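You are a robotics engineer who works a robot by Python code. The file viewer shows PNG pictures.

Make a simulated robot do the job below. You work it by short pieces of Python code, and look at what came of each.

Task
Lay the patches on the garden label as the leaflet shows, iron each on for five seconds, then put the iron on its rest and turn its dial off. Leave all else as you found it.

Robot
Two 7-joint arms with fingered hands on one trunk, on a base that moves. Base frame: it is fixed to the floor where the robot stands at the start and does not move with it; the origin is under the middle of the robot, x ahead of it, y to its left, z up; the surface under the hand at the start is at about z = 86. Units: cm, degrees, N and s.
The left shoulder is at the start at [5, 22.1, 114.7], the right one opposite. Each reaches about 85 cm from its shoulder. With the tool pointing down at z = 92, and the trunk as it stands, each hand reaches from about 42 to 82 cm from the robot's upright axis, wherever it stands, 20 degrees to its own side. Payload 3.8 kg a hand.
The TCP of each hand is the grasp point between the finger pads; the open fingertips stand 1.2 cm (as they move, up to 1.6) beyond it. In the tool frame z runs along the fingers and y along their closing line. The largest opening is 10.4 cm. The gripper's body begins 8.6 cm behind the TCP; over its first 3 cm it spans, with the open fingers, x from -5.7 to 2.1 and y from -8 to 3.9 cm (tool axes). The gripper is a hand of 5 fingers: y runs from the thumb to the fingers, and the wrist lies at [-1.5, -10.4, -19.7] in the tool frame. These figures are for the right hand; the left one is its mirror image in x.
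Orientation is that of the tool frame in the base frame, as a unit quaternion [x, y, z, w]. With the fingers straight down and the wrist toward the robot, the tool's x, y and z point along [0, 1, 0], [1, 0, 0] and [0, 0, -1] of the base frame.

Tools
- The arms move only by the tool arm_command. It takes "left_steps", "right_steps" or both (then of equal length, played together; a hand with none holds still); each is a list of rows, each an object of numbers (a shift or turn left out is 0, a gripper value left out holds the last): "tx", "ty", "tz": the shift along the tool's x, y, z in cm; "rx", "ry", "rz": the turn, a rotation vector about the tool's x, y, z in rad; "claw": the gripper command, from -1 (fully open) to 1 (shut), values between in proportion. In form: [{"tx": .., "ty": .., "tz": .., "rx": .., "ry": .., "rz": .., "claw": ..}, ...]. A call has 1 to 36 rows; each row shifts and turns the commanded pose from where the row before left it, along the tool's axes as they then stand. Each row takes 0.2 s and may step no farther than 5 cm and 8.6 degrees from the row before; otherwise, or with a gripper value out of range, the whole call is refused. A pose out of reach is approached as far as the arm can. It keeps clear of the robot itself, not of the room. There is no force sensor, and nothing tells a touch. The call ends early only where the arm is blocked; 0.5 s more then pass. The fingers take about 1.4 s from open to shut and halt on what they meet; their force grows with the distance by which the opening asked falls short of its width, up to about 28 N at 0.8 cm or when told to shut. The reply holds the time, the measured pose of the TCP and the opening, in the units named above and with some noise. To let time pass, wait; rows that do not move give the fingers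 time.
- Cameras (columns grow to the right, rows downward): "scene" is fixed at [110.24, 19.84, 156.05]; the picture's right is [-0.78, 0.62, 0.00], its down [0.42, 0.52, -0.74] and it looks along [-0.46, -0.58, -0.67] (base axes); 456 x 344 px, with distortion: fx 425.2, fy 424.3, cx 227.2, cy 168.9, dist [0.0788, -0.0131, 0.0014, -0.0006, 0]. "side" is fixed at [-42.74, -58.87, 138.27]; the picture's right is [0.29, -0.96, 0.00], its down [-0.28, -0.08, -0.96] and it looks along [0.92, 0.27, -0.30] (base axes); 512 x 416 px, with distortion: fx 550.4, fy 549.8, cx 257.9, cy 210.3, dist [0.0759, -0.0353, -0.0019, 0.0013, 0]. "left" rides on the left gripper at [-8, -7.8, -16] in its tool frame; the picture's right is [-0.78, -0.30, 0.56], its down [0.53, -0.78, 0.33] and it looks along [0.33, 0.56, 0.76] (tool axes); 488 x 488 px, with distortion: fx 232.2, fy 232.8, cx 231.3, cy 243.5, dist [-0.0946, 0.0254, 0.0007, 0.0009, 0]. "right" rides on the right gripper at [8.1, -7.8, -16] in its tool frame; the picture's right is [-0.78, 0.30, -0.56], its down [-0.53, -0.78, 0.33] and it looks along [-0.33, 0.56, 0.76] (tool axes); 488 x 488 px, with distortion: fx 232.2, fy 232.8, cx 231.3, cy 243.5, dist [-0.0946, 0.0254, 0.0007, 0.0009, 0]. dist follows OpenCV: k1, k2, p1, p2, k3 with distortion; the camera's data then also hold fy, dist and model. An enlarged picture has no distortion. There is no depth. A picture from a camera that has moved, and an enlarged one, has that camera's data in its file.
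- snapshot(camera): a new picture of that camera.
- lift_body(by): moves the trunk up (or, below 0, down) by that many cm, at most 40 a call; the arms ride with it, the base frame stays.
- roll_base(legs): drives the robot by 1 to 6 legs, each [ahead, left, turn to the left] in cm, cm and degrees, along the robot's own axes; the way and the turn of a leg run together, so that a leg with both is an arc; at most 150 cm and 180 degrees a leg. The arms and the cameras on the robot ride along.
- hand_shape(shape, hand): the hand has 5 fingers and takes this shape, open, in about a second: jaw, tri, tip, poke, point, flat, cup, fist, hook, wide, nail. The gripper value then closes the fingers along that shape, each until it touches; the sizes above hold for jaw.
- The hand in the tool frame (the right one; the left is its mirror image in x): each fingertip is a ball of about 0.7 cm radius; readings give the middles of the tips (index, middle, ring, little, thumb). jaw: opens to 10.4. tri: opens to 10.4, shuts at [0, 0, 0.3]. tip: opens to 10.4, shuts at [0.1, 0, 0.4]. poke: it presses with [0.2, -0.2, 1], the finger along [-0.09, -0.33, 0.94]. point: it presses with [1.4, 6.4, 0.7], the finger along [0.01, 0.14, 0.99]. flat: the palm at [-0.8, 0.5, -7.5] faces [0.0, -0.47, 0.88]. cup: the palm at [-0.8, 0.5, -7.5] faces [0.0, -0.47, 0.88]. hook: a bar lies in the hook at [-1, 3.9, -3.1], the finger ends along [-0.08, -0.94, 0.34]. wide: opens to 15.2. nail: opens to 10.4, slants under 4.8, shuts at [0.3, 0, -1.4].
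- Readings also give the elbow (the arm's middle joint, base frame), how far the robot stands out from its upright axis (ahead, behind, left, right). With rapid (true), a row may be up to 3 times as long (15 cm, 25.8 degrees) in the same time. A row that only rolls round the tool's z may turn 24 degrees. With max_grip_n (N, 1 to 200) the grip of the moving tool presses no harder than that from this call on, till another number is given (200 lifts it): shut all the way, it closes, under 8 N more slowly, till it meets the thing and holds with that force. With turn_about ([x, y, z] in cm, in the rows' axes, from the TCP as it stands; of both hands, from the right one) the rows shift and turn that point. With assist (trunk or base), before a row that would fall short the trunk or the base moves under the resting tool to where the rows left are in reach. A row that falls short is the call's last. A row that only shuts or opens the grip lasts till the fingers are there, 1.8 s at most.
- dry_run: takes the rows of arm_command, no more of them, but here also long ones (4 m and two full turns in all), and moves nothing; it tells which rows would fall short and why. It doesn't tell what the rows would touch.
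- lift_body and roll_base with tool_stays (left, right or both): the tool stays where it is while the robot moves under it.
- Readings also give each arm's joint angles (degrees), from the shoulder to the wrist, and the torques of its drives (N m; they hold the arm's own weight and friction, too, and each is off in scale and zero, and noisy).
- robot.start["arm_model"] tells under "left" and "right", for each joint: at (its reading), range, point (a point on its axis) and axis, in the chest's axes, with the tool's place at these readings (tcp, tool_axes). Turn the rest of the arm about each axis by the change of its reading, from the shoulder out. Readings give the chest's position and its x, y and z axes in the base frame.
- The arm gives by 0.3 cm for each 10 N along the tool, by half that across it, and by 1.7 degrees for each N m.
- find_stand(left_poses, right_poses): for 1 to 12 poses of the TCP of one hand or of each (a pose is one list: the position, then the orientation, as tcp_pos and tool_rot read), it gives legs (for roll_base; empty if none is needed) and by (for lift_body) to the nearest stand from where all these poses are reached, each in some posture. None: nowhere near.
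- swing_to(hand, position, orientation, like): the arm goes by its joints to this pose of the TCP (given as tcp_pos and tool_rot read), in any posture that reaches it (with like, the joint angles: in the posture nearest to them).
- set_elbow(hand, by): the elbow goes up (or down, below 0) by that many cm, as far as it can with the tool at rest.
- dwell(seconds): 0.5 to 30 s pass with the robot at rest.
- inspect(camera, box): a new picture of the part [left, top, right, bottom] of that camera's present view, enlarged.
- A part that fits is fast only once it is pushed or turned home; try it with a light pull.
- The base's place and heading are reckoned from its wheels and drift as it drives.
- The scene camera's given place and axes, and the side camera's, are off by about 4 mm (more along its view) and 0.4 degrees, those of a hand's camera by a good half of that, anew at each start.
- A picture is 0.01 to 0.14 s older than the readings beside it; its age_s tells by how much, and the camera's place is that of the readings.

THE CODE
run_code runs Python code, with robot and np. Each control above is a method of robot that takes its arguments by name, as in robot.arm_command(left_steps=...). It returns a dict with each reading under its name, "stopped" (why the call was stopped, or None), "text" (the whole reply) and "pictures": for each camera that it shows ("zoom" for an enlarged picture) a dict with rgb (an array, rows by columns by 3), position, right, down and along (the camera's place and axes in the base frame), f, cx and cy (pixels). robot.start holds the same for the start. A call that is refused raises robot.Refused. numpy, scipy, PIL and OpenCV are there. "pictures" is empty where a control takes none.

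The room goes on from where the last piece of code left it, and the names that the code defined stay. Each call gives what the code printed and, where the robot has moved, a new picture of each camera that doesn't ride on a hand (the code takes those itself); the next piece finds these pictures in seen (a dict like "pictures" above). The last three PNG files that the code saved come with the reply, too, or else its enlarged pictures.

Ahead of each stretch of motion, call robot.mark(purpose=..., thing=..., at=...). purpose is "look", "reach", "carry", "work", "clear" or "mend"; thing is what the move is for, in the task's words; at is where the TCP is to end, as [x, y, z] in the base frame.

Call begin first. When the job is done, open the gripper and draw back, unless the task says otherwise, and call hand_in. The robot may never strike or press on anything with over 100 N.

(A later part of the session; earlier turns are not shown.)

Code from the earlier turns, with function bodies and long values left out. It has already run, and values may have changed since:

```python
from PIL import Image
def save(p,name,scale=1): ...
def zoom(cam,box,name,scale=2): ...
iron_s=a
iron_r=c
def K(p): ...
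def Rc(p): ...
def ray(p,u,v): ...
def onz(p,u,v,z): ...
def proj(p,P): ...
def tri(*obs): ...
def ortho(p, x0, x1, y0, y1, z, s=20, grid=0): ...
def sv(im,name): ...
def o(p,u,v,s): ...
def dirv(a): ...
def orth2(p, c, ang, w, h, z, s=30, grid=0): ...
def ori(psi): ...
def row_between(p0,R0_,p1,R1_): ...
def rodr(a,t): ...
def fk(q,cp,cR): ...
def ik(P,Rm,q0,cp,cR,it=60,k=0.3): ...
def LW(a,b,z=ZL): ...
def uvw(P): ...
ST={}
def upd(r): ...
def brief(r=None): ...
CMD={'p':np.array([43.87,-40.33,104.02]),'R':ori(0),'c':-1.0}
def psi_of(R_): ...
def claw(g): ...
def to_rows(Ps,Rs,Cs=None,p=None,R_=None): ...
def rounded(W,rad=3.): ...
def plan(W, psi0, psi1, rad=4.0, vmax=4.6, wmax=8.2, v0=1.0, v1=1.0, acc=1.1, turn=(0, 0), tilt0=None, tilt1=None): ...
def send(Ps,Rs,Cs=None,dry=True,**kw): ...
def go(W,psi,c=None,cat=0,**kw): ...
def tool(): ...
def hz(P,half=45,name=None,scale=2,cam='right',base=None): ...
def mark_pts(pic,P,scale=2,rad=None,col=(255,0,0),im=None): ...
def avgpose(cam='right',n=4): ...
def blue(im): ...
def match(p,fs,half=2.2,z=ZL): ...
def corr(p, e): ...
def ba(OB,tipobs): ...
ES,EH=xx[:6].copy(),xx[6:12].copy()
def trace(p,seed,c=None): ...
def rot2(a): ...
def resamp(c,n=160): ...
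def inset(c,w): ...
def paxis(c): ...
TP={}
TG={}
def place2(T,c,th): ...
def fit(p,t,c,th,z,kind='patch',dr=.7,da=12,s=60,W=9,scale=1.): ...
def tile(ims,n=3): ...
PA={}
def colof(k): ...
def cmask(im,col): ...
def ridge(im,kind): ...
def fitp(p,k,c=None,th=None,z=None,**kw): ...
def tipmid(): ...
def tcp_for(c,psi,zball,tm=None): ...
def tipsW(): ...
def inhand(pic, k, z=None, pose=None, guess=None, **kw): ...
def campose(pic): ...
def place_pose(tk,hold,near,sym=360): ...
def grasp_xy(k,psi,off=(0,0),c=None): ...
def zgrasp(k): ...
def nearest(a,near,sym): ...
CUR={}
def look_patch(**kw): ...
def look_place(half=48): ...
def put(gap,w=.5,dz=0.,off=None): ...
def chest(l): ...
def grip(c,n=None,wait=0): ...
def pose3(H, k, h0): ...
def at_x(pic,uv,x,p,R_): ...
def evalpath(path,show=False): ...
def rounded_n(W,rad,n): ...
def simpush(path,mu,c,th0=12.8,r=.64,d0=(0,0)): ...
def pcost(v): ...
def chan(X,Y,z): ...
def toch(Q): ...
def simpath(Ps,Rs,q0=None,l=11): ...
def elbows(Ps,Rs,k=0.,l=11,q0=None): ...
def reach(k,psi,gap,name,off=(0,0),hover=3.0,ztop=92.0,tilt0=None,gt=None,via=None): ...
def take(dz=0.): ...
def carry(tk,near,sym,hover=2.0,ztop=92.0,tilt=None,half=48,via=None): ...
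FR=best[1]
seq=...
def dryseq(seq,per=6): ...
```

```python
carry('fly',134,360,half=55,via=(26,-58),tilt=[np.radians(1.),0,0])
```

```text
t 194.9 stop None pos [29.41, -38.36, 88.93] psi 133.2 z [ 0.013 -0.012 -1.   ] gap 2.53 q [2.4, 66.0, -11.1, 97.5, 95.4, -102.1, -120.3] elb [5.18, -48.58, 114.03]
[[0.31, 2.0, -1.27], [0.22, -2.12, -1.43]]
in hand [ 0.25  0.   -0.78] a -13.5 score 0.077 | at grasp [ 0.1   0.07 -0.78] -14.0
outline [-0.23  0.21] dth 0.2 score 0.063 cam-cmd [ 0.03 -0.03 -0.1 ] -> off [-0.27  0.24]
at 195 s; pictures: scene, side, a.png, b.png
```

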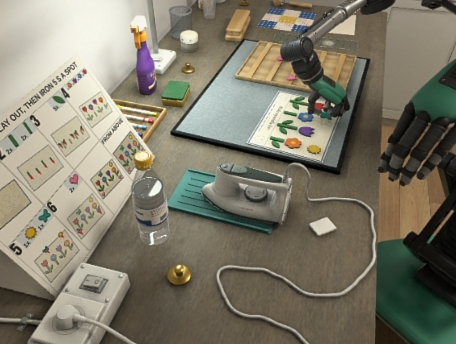

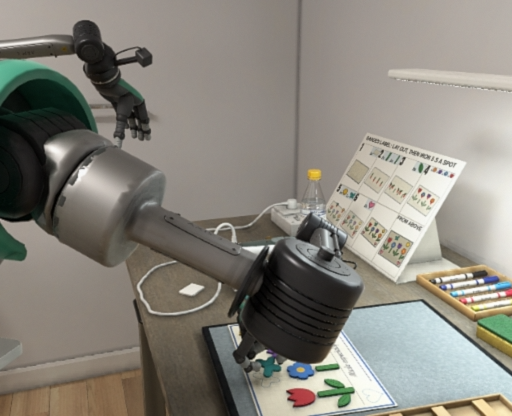

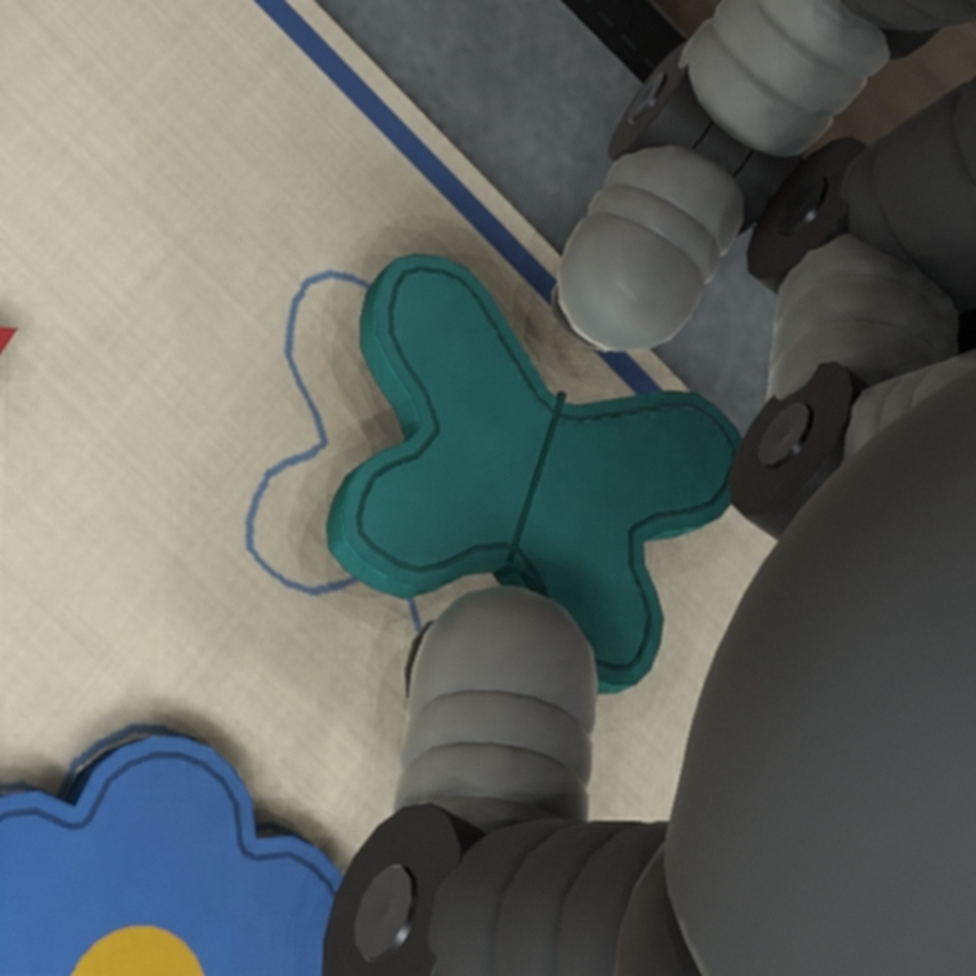

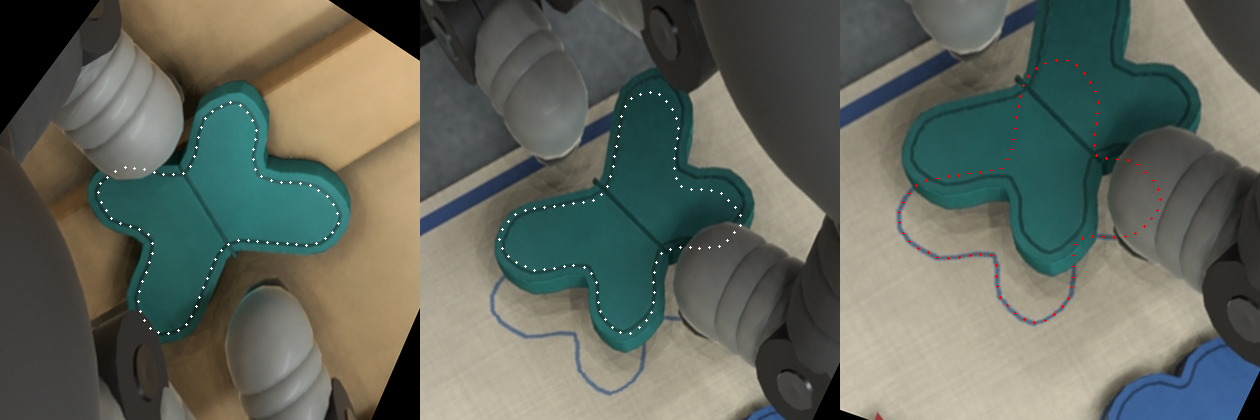

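```python
put(3.6,w=.25,dz=.2,off=[-.24,.21])
T=np.vstack([TP['heart'],[[0,TP['heart'][:,1].min()-.08]]])
ws=[(np.ptp(T@dirv(a)[:2]),a) for a in np.arange(20,70,1.)]; w,a=min(ws); n=dirv(a)[:2]; t=dirv(a+90)[:2]
pr=T@n; lobe=T[pr>pr.max()-.01].mean(0); mid=(pr.max()+pr.min())/2
HOFF=n*mid+t*(lobe@t); HA=a; print('width',w,'angle',a,'offset',HOFF,'flat side spans',(T[pr<pr.min()+.06]@t).min(),(T[pr<pr.min()+.06]@t).max(),lobe@t)
PA['hA']['th']=-58.7
psi=-58.7+(HA+180-90); print(psi)
reach('hA',psi,3.35,'heart patch',off=HOFF,tilt0=[np.radians(1.),0,0],gt=[-np.radians(1.),0,0])
```

```text
down [ 29.17 -38.14  87.3 ] [29.14, -38.22, 87.24] [[0.23, 2.04, -1.43], [0.26, -2.24, -1.34]]
gap 3.62 [[0.19, 2.5, -1.36], [0.14, -2.64, -1.49]]
LAID fly fly [-0.23  0.2 ] dth -1.8 score 0.126 cam-cmd [-0.03 -0.08 -0.02]
width 2.775881798762695 angle 44.0 offset [ 0.37622038 -0.09800577] flat side spans -1.2275084553152034 0.8941353649141143 -0.33184408649236136
75.3
t 199.6 stop None pos [21.63, -60.1, 90.81] psi 75.4 z [ 0.007  0.021 -1.   ] gap 3.37 q [-33.0, 60.6, 42.0, 68.8, 101.9, -99.9, -112.8] elb [-3.32, -48.36, 114.93]
hA seen [ 21.7  -59.69] cmd frame [ 21.71 -59.56  89.04] was [ 21.84 -59.77] th -58.6 score 0.156 cam-cmd [-0.02 -0.14 -0.18]
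at 200 s; pictures: scene, side, c.png, a.png, b.png
```

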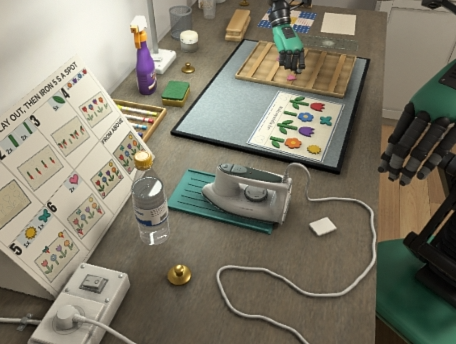

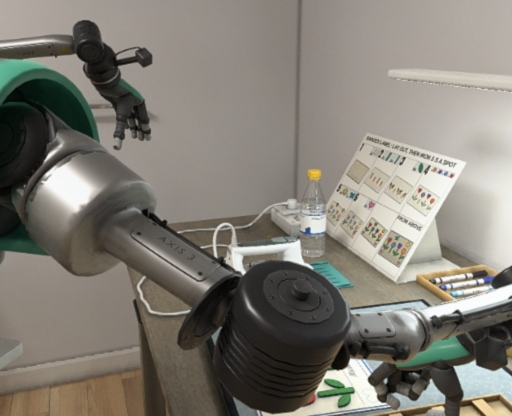

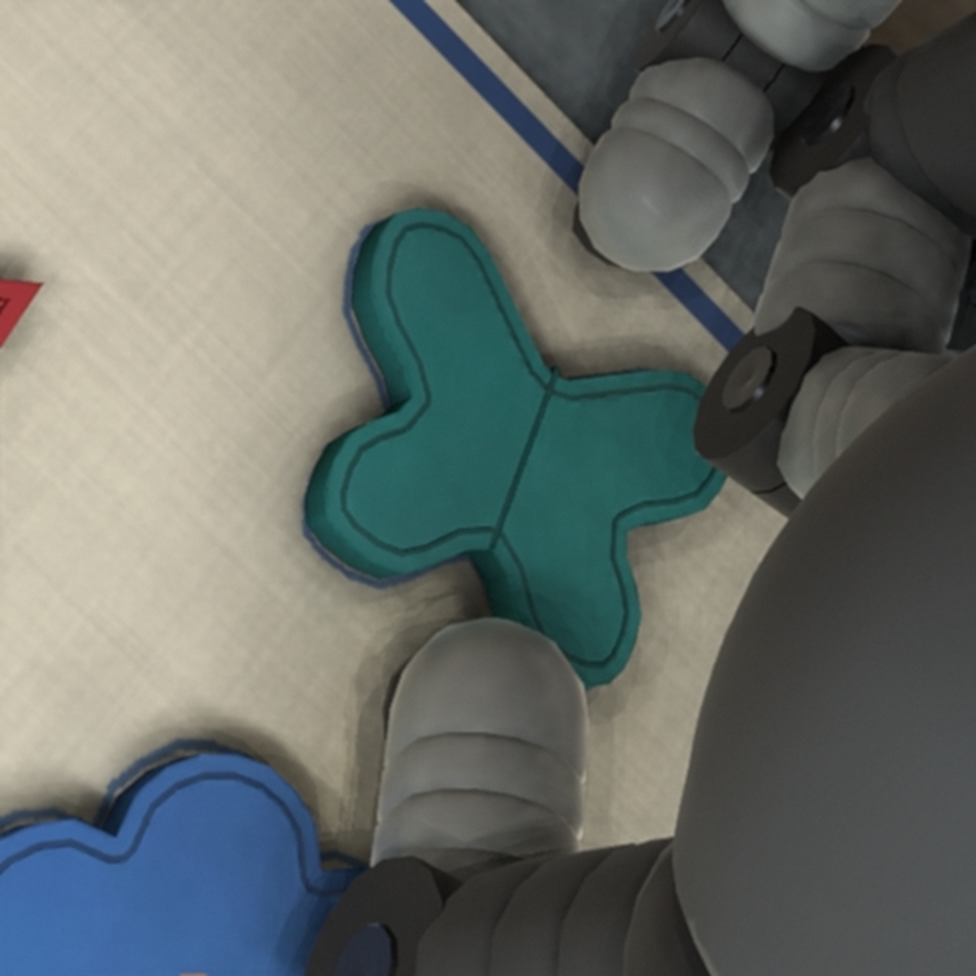

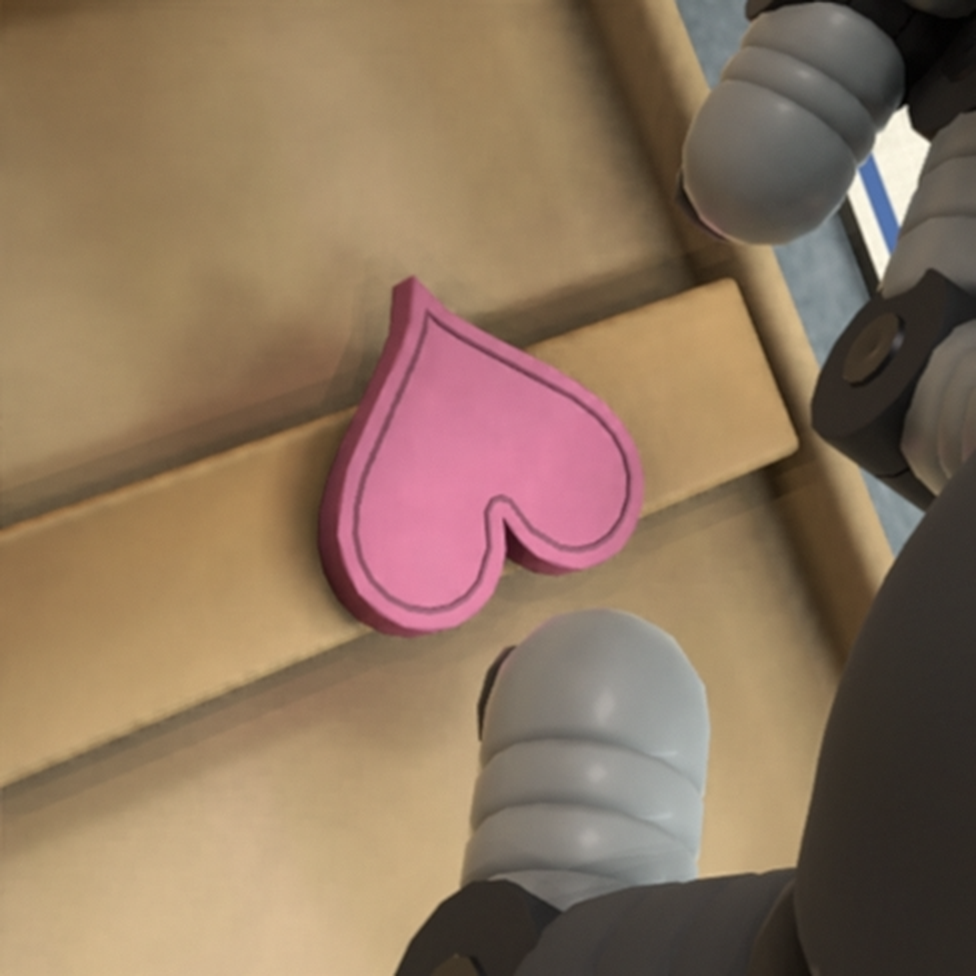

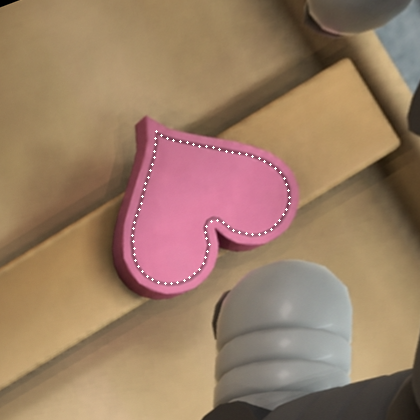

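```python
CMD['p']=CMD['p']+[0,-.04,-.08]; CUR['c']=CUR['c']+[0,-.02]
h=take(dz=.09)
assert 1.8<ST['right_finger_gap']<2.7 and h['sc']>.05
Image.open('a.png').save('c.png')
carry('h1',-106,360,half=55,via=(31,-62),tilt=[np.radians(3.),0,0])
```

```text
down [21.53, -59.83, 88.09] [[0.26, 2.45, -1.44], [0.15, -2.48, -1.45]]
gap 2.23 [[0.34, 1.83, -1.37], [0.31, -1.98, -1.5]]
in hand [-0.11  0.19 -0.81] a -136.0 score 0.123 expected [-0.18  0.21 -0.81] -134.0
t 207.9 stop None pos [30.09, -54.17, 89.09] psi -104.9 z [ 0.01   0.047 -0.999] gap 2.05 q [-12.0, 35.0, 22.4, 110.4, 3.5, -107.8, 89.0] elb [-0.74, -40.05, 103.03]
[[0.25, 1.73, -1.37], [0.26, -1.92, -1.47]]
in hand [-0.03  0.09 -0.81] a -136.3 score 0.088 | at grasp [-0.11  0.19 -0.81] -136.0
outline [-0.38 -0.13] dth -0.6 score 0.080 cam-cmd [-0.01 -0.08  0.01] -> off [-0.37 -0.05]
at 208 s; pictures: scene, side, c.png, a.png, b.png
```

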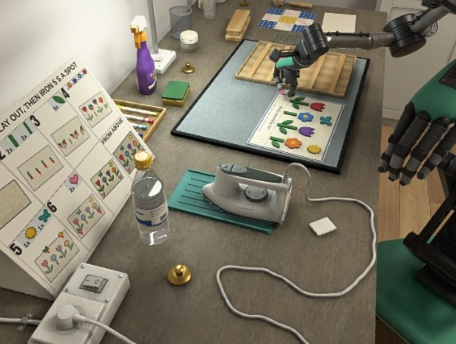

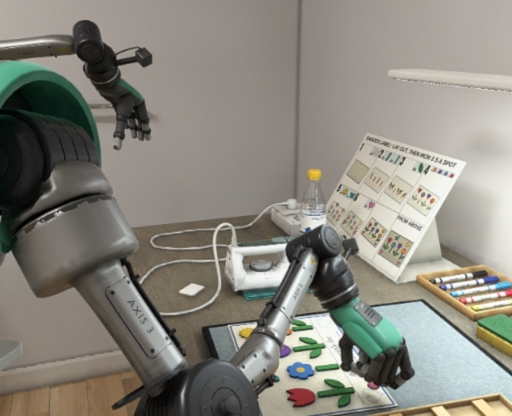

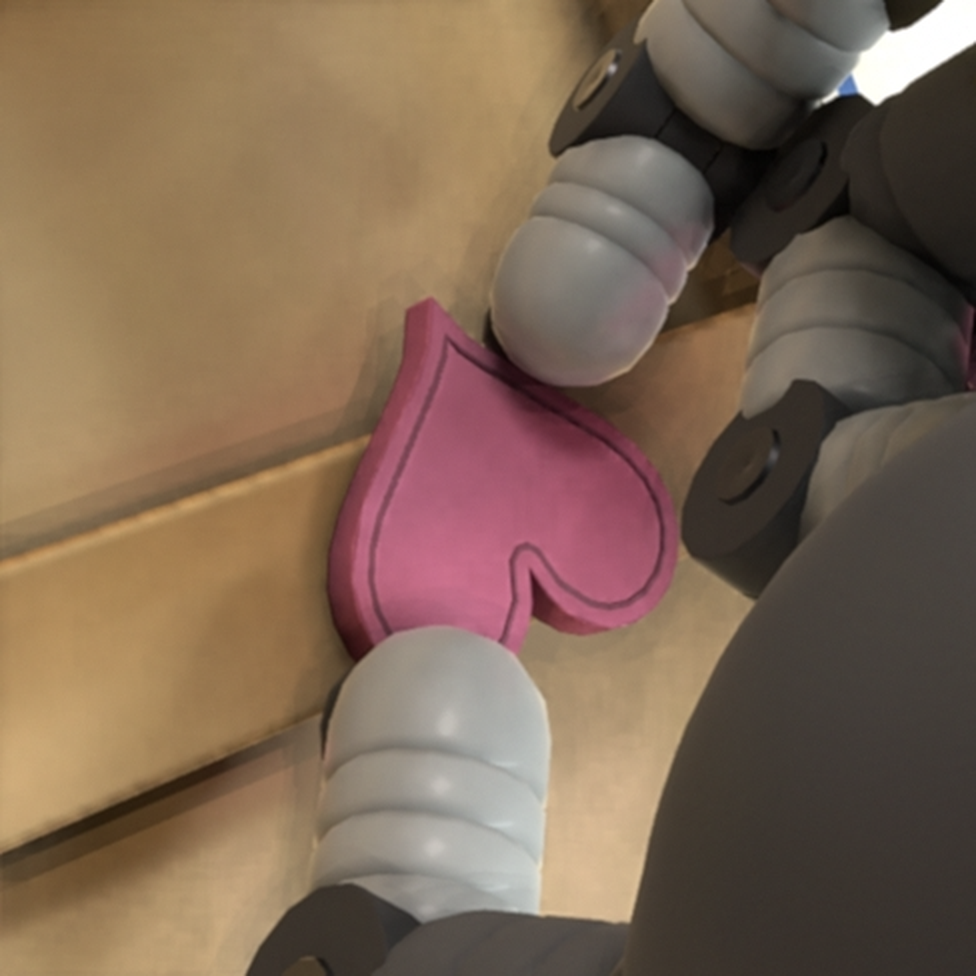

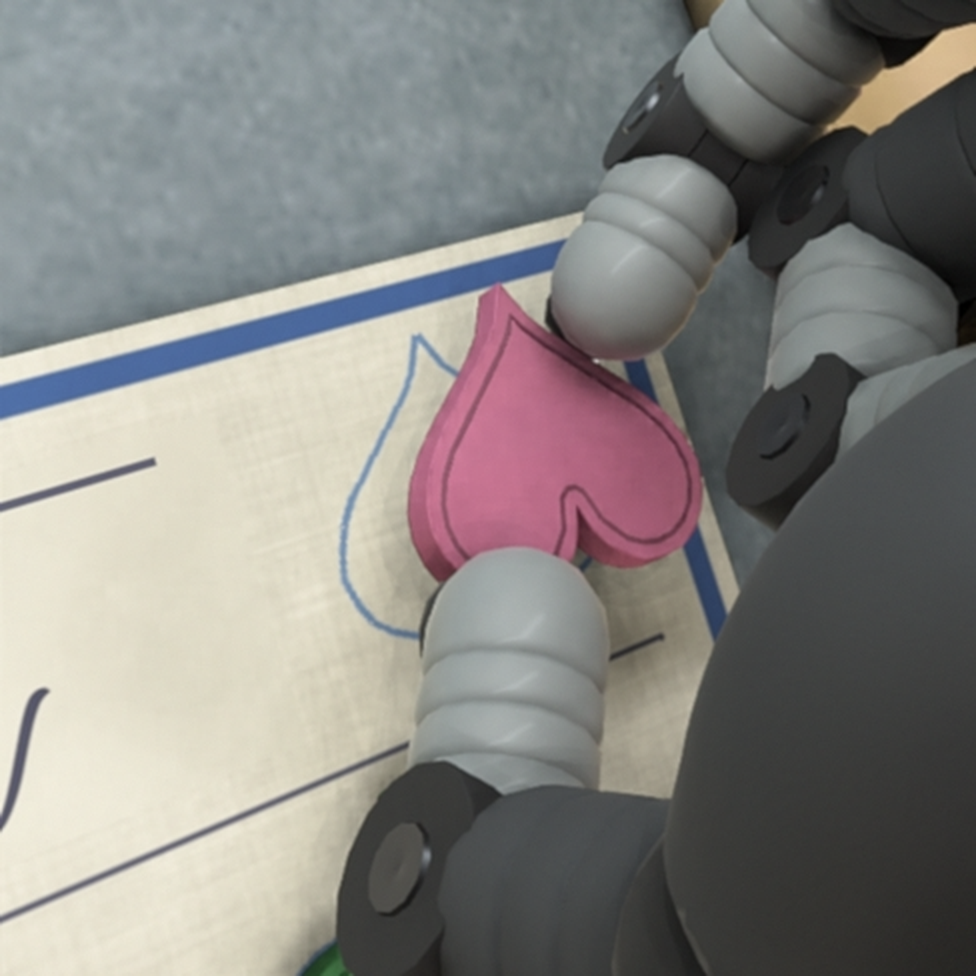

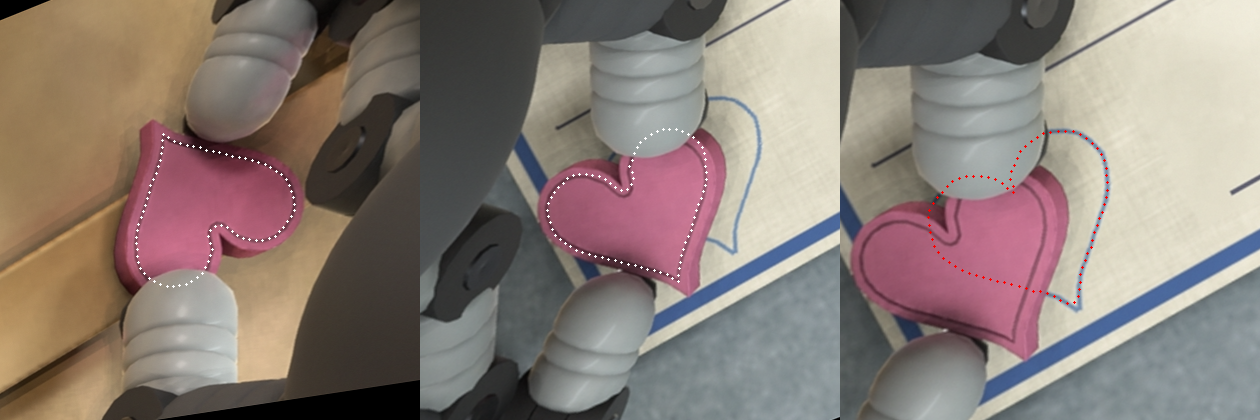

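```python
put(3.1,w=.4,dz=.2,off=[-.35,-.06])
PA['hB']['c']=PA['hB']['c']+[-.3,0]
reach('hB',-104.7,3.35,'heart patch',off=HOFF,tilt0=[np.radians(3.),0,0],gt=[-np.radians(1.),0,0])
```

```text
down [ 29.56 -54.3   87.28] [29.74, -54.37, 87.29] [[0.25, 1.73, -1.37], [0.26, -1.92, -1.47]]
gap 2.94 [[0.19, 2.16, -1.29], [0.16, -2.42, -1.36]]
LAID hA h1 [-0.34 -0.08] dth -3.6 score 0.144 cam-cmd [ 0.06 -0.01 -0.05]
t 212.5 stop None pos [14.79, -71.11, 91.0] psi -104.5 z [ 0.    -0.012 -1.   ] gap 3.39 q [-32.1, 33.3, 55.1, 102.1, 12.3, -86.8, 67.5] elb [-9.61, -40.08, 106.33]
hB seen [ 15.27 -71.08] cmd frame [ 15.27 -71.    88.8 ] was [ 15.41 -71.02] th -58.6 score 0.139 cam-cmd [-0.01 -0.09  0.07]
at 212 s; pictures: scene, side, c.png, a.png, b.png
```

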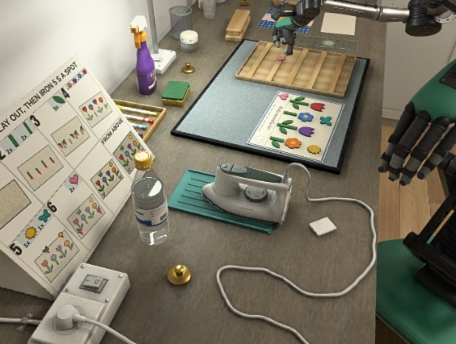

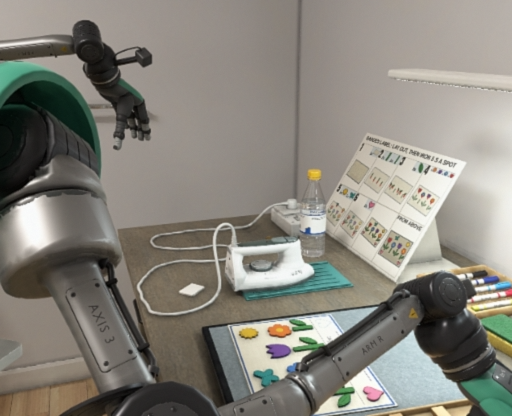

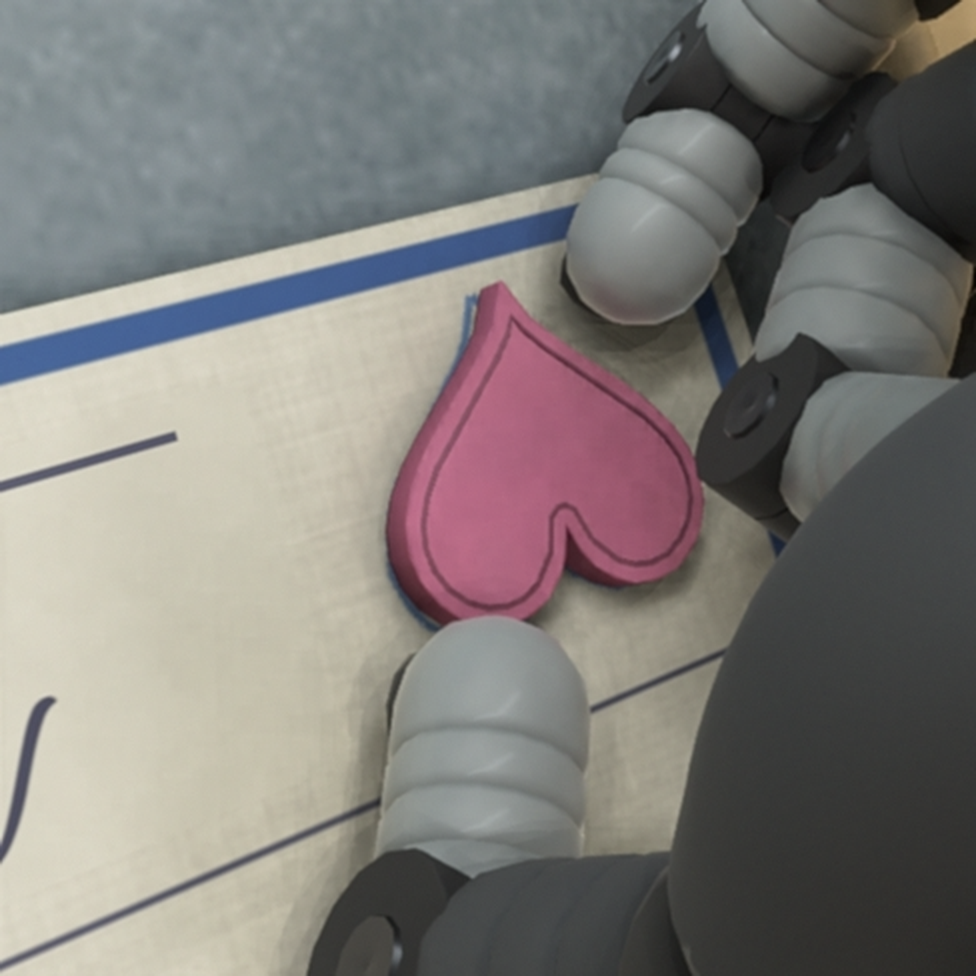

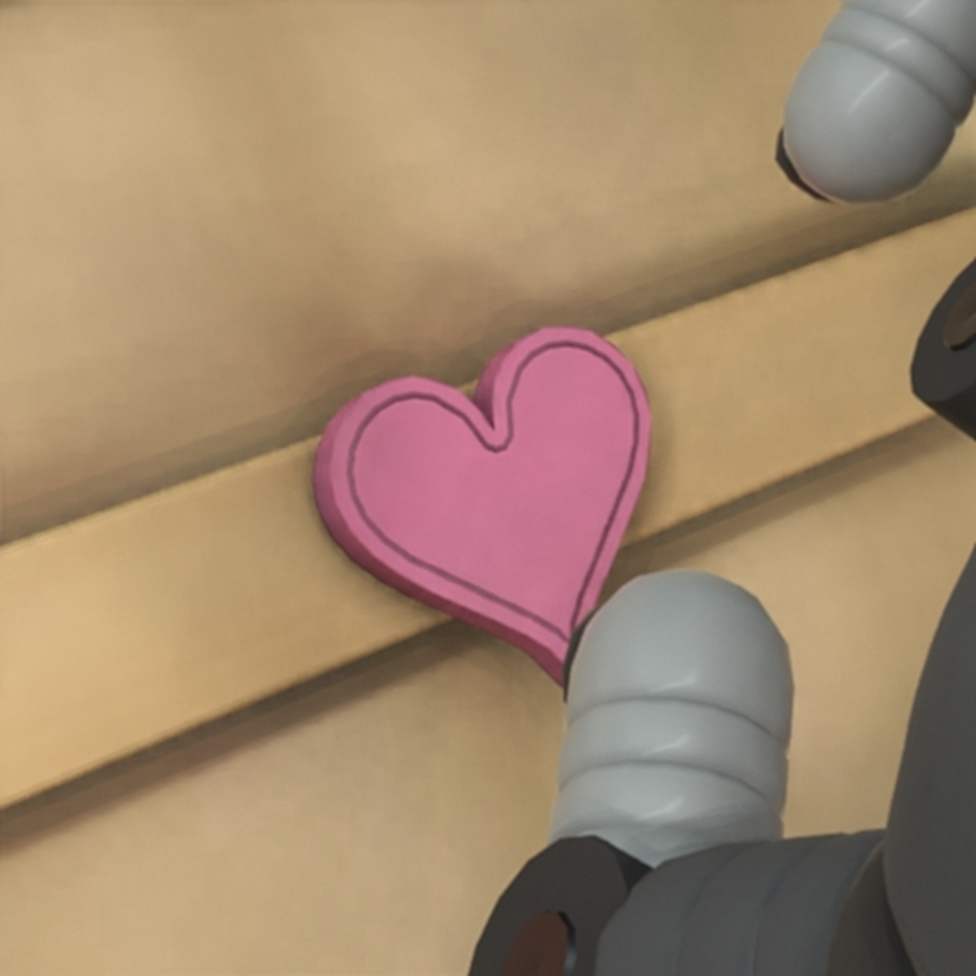

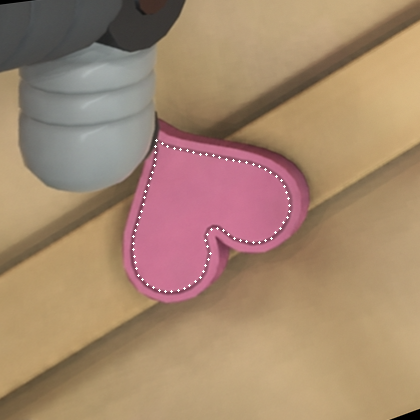

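```python
h=take(dz=.05)
assert 1.8<ST['right_finger_gap']<2.7 and h['sc']>.05
Image.open('a.png').save('c.png')
carry('h2',74,360,half=55)
```

```text
down [14.82, -71.06, 87.9] [[0.15, 2.39, -1.46], [0.24, -2.46, -1.52]]
gap 2.16 [[0.35, 1.89, -1.4], [0.2, -1.97, -1.51]]
in hand [ 0.74 -0.21 -0.85] a 53.1 score 0.123 expected [ 0.48 -0.2  -0.85] 45.9
t 220.8 stop None pos [49.6, -43.79, 89.06] psi 66.2 z [ 0.     0.002 -1.   ] gap 2.15 q [37.2, 50.1, -20.9, 55.9, 89.3, -82.3, -83.5] elb [15.48, -43.79, 111.95]
[[0.27, 1.85, -1.16], [0.17, -1.9, -1.45]]
in hand [ 0.85 -0.21 -0.85] a 52.5 score 0.081 | at grasp [ 0.74 -0.21 -0.85] 53.1
outline [-0.07  0.03] dth 0.7 score 0.096 cam-cmd [-0.14 -0.01 -0.05] -> off [0.08 0.04]
at 221 s; pictures: scene, side, c.png, a.png, b.png
```

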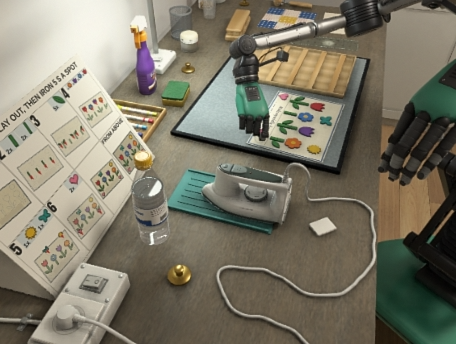

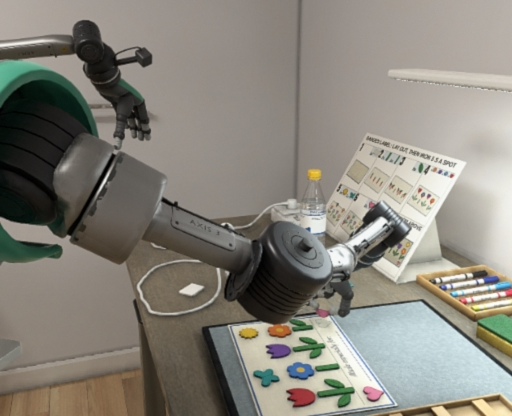

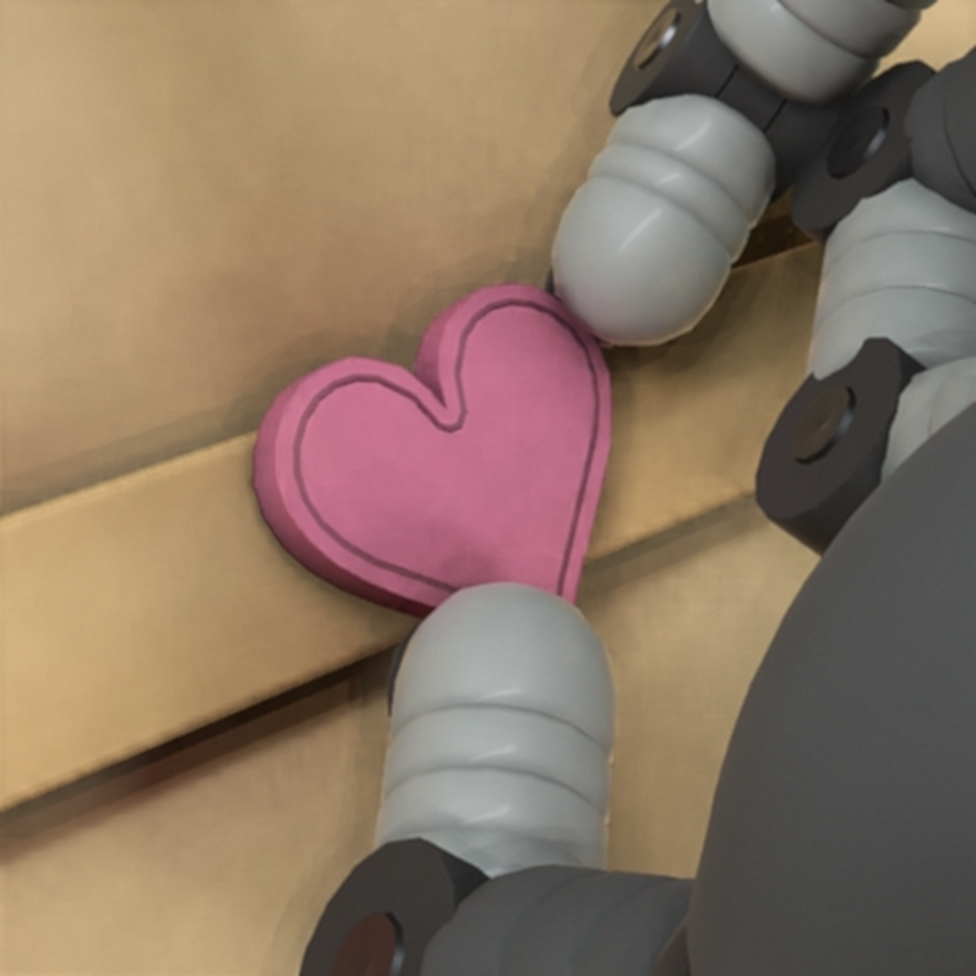

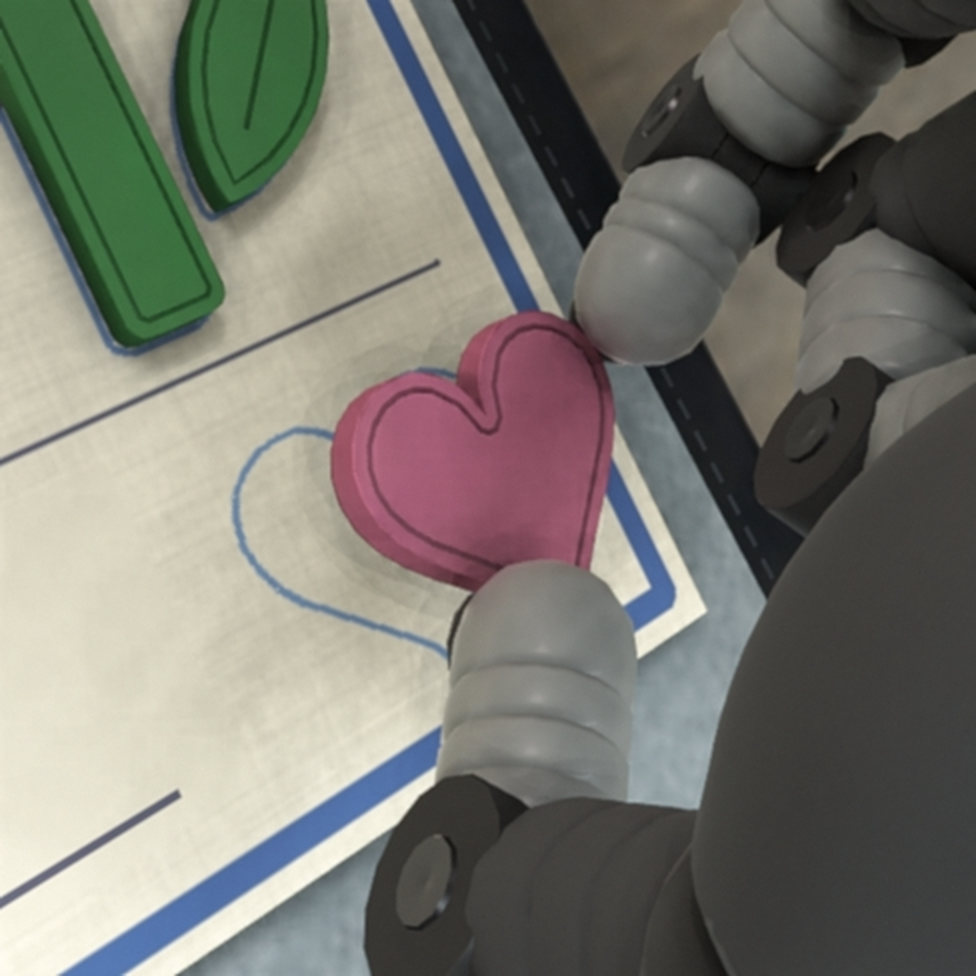

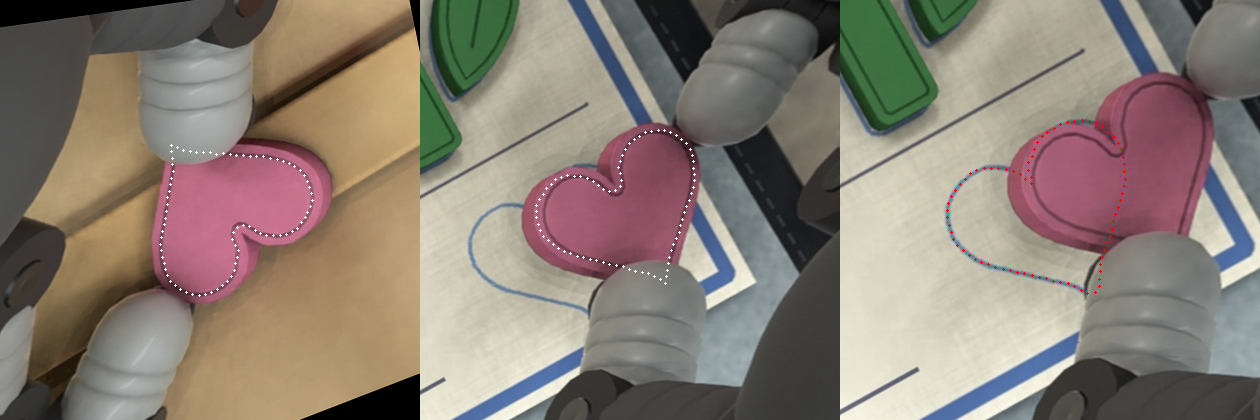

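```python
put(3.1,w=.5,dz=.1,off=[.05,.03])
iron_s2=zoom('scene',[195,150,305,235],'a.png',2.5)
iron_d=zoom('side',[205,205,335,310],'b.png',2.5)
```

```text
down [ 49.8  -43.8   87.13] [49.73, -43.84, 87.2] [[0.29, 1.82, -1.35], [0.17, -1.9, -1.45]]
gap 3.04 [[0.15, 2.26, -1.38], [0.14, -2.27, -1.54]]
LAID hB h2 [-0.02  0.03] dth 1.6 score 0.150 cam-cmd [-0.04  0.01 -0.11]
at 223 s; pictures: scene, side, c.png, a.png, b.png
```

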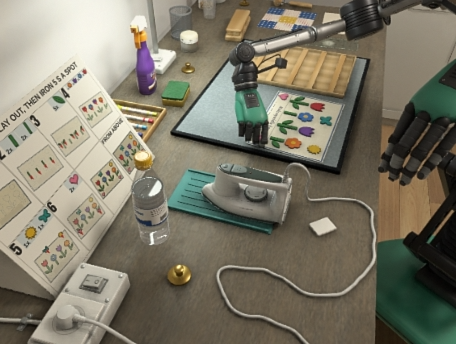

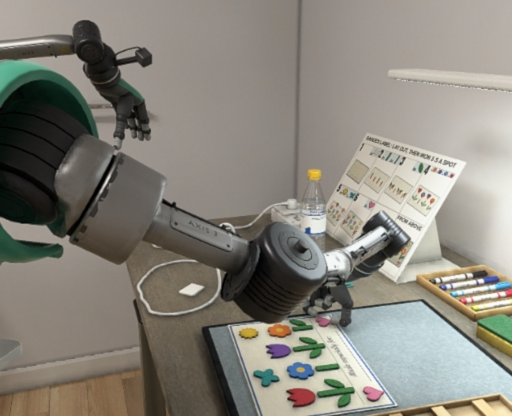

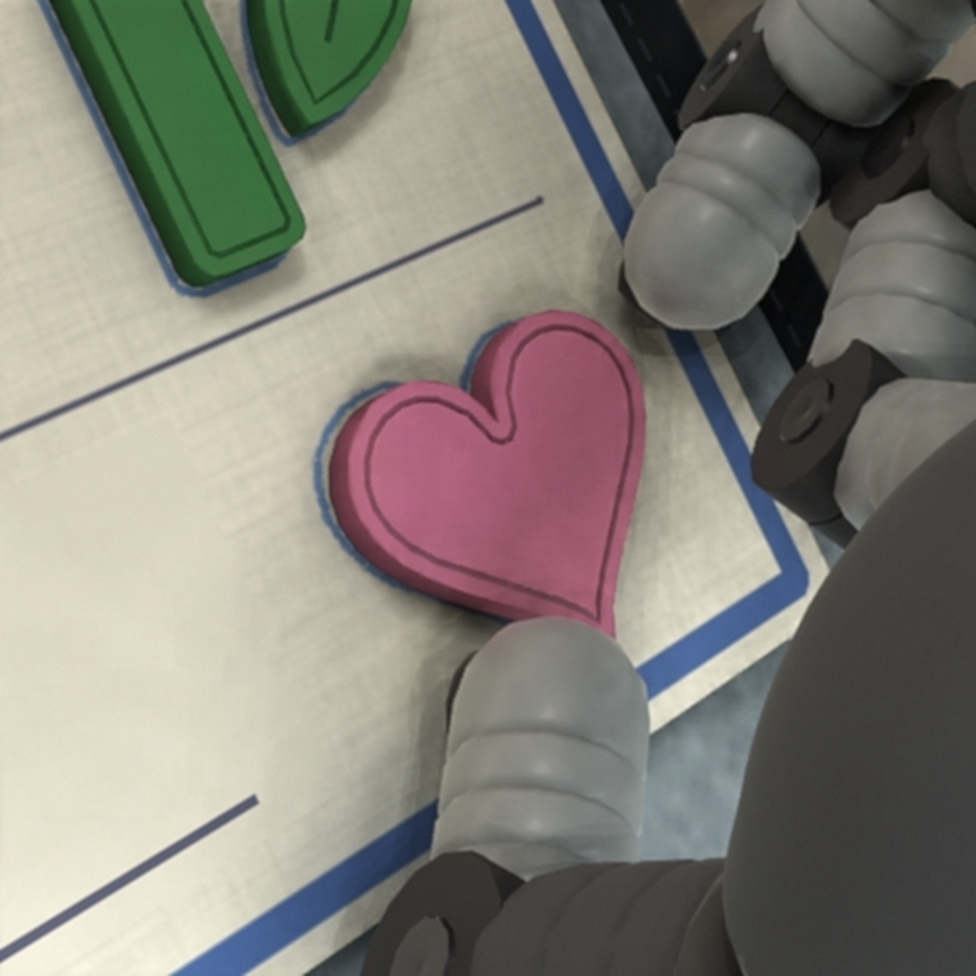

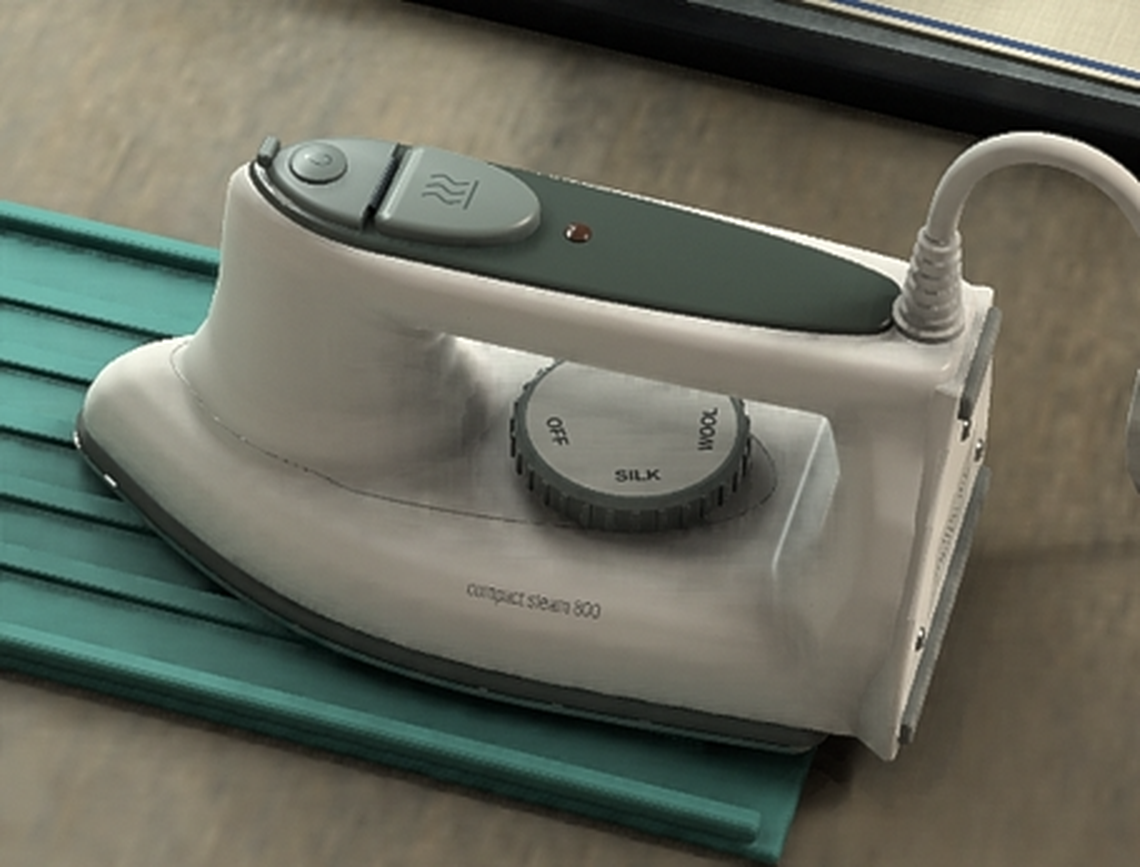

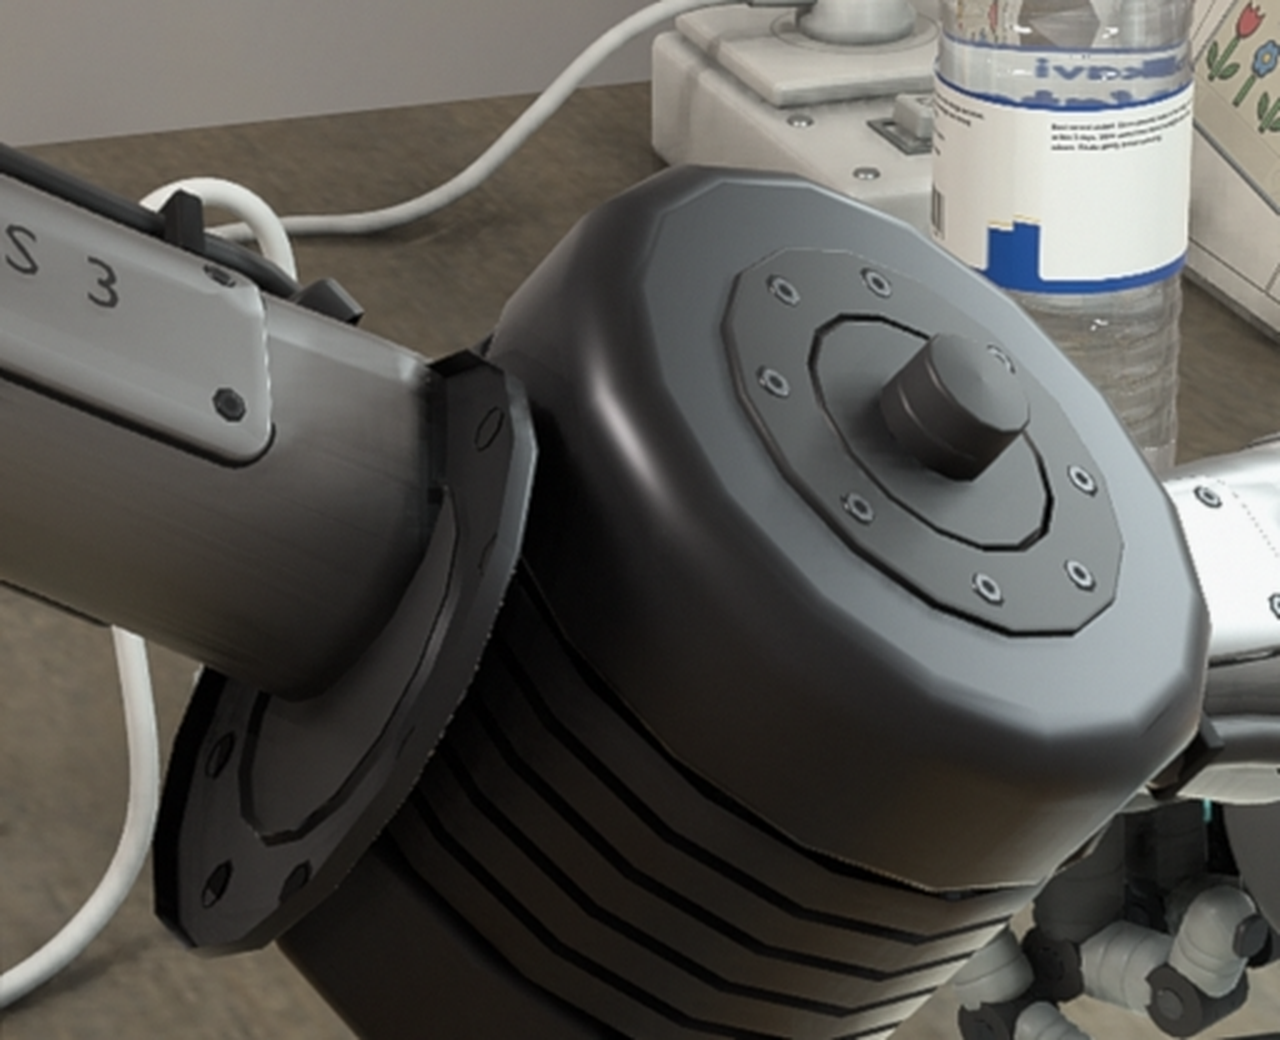

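```python
isc=corr(iron_s,ES); irc=corr(iron_r,EH)
for n,a,b in (('lamp',(577,233),(604,388)),('spray',(319,160),(834,450)),('screw',(967,431),(155,362)),('WOOL',(708,428),(402,512)),('nub',(268,143),(872,455)),('cord',(941,237),(262,177))):
    print(n,tri(o(isc,*a,2.5),o(irc,*b,2)))
IO=np.array([64.0,-25.9]); IA=-56.7
a,_=orth2(isc,IO,IA,14,22,86.8,40,1); b,_=orth2(irc,IO,IA,14,22,86.8,40,1); sv(np.hstack([a,b]),'a.png')
Ls=robot.snapshot(camera='left')['pictures']['left']; save(Ls,'b.png',2)
pl=zoom('side',[268,188,318,232],'c.png',2)
```

```text
lamp (array([ 65.57974678, -28.3036689 ,  95.89671627]), [0.03, 0.03])
spray (array([ 68.6787259 , -32.9920517 ,  96.34035011]), [0.01, 0.01])
screw (array([ 60.94319279, -21.24938778,  92.86601776]), [0.02, 0.02])
WOOL (array([ 63.66774487, -25.96144741,  90.90148701]), [0.02, 0.02])
nub (array([ 69.31823232, -33.82815116,  96.52679183]), [0.07, 0.07])
cord (array([ 61.47519045, -22.14700778,  97.93386176]), [0.0, 0.0])
at 223 s; pictures: a.png, b.png, c.png
```

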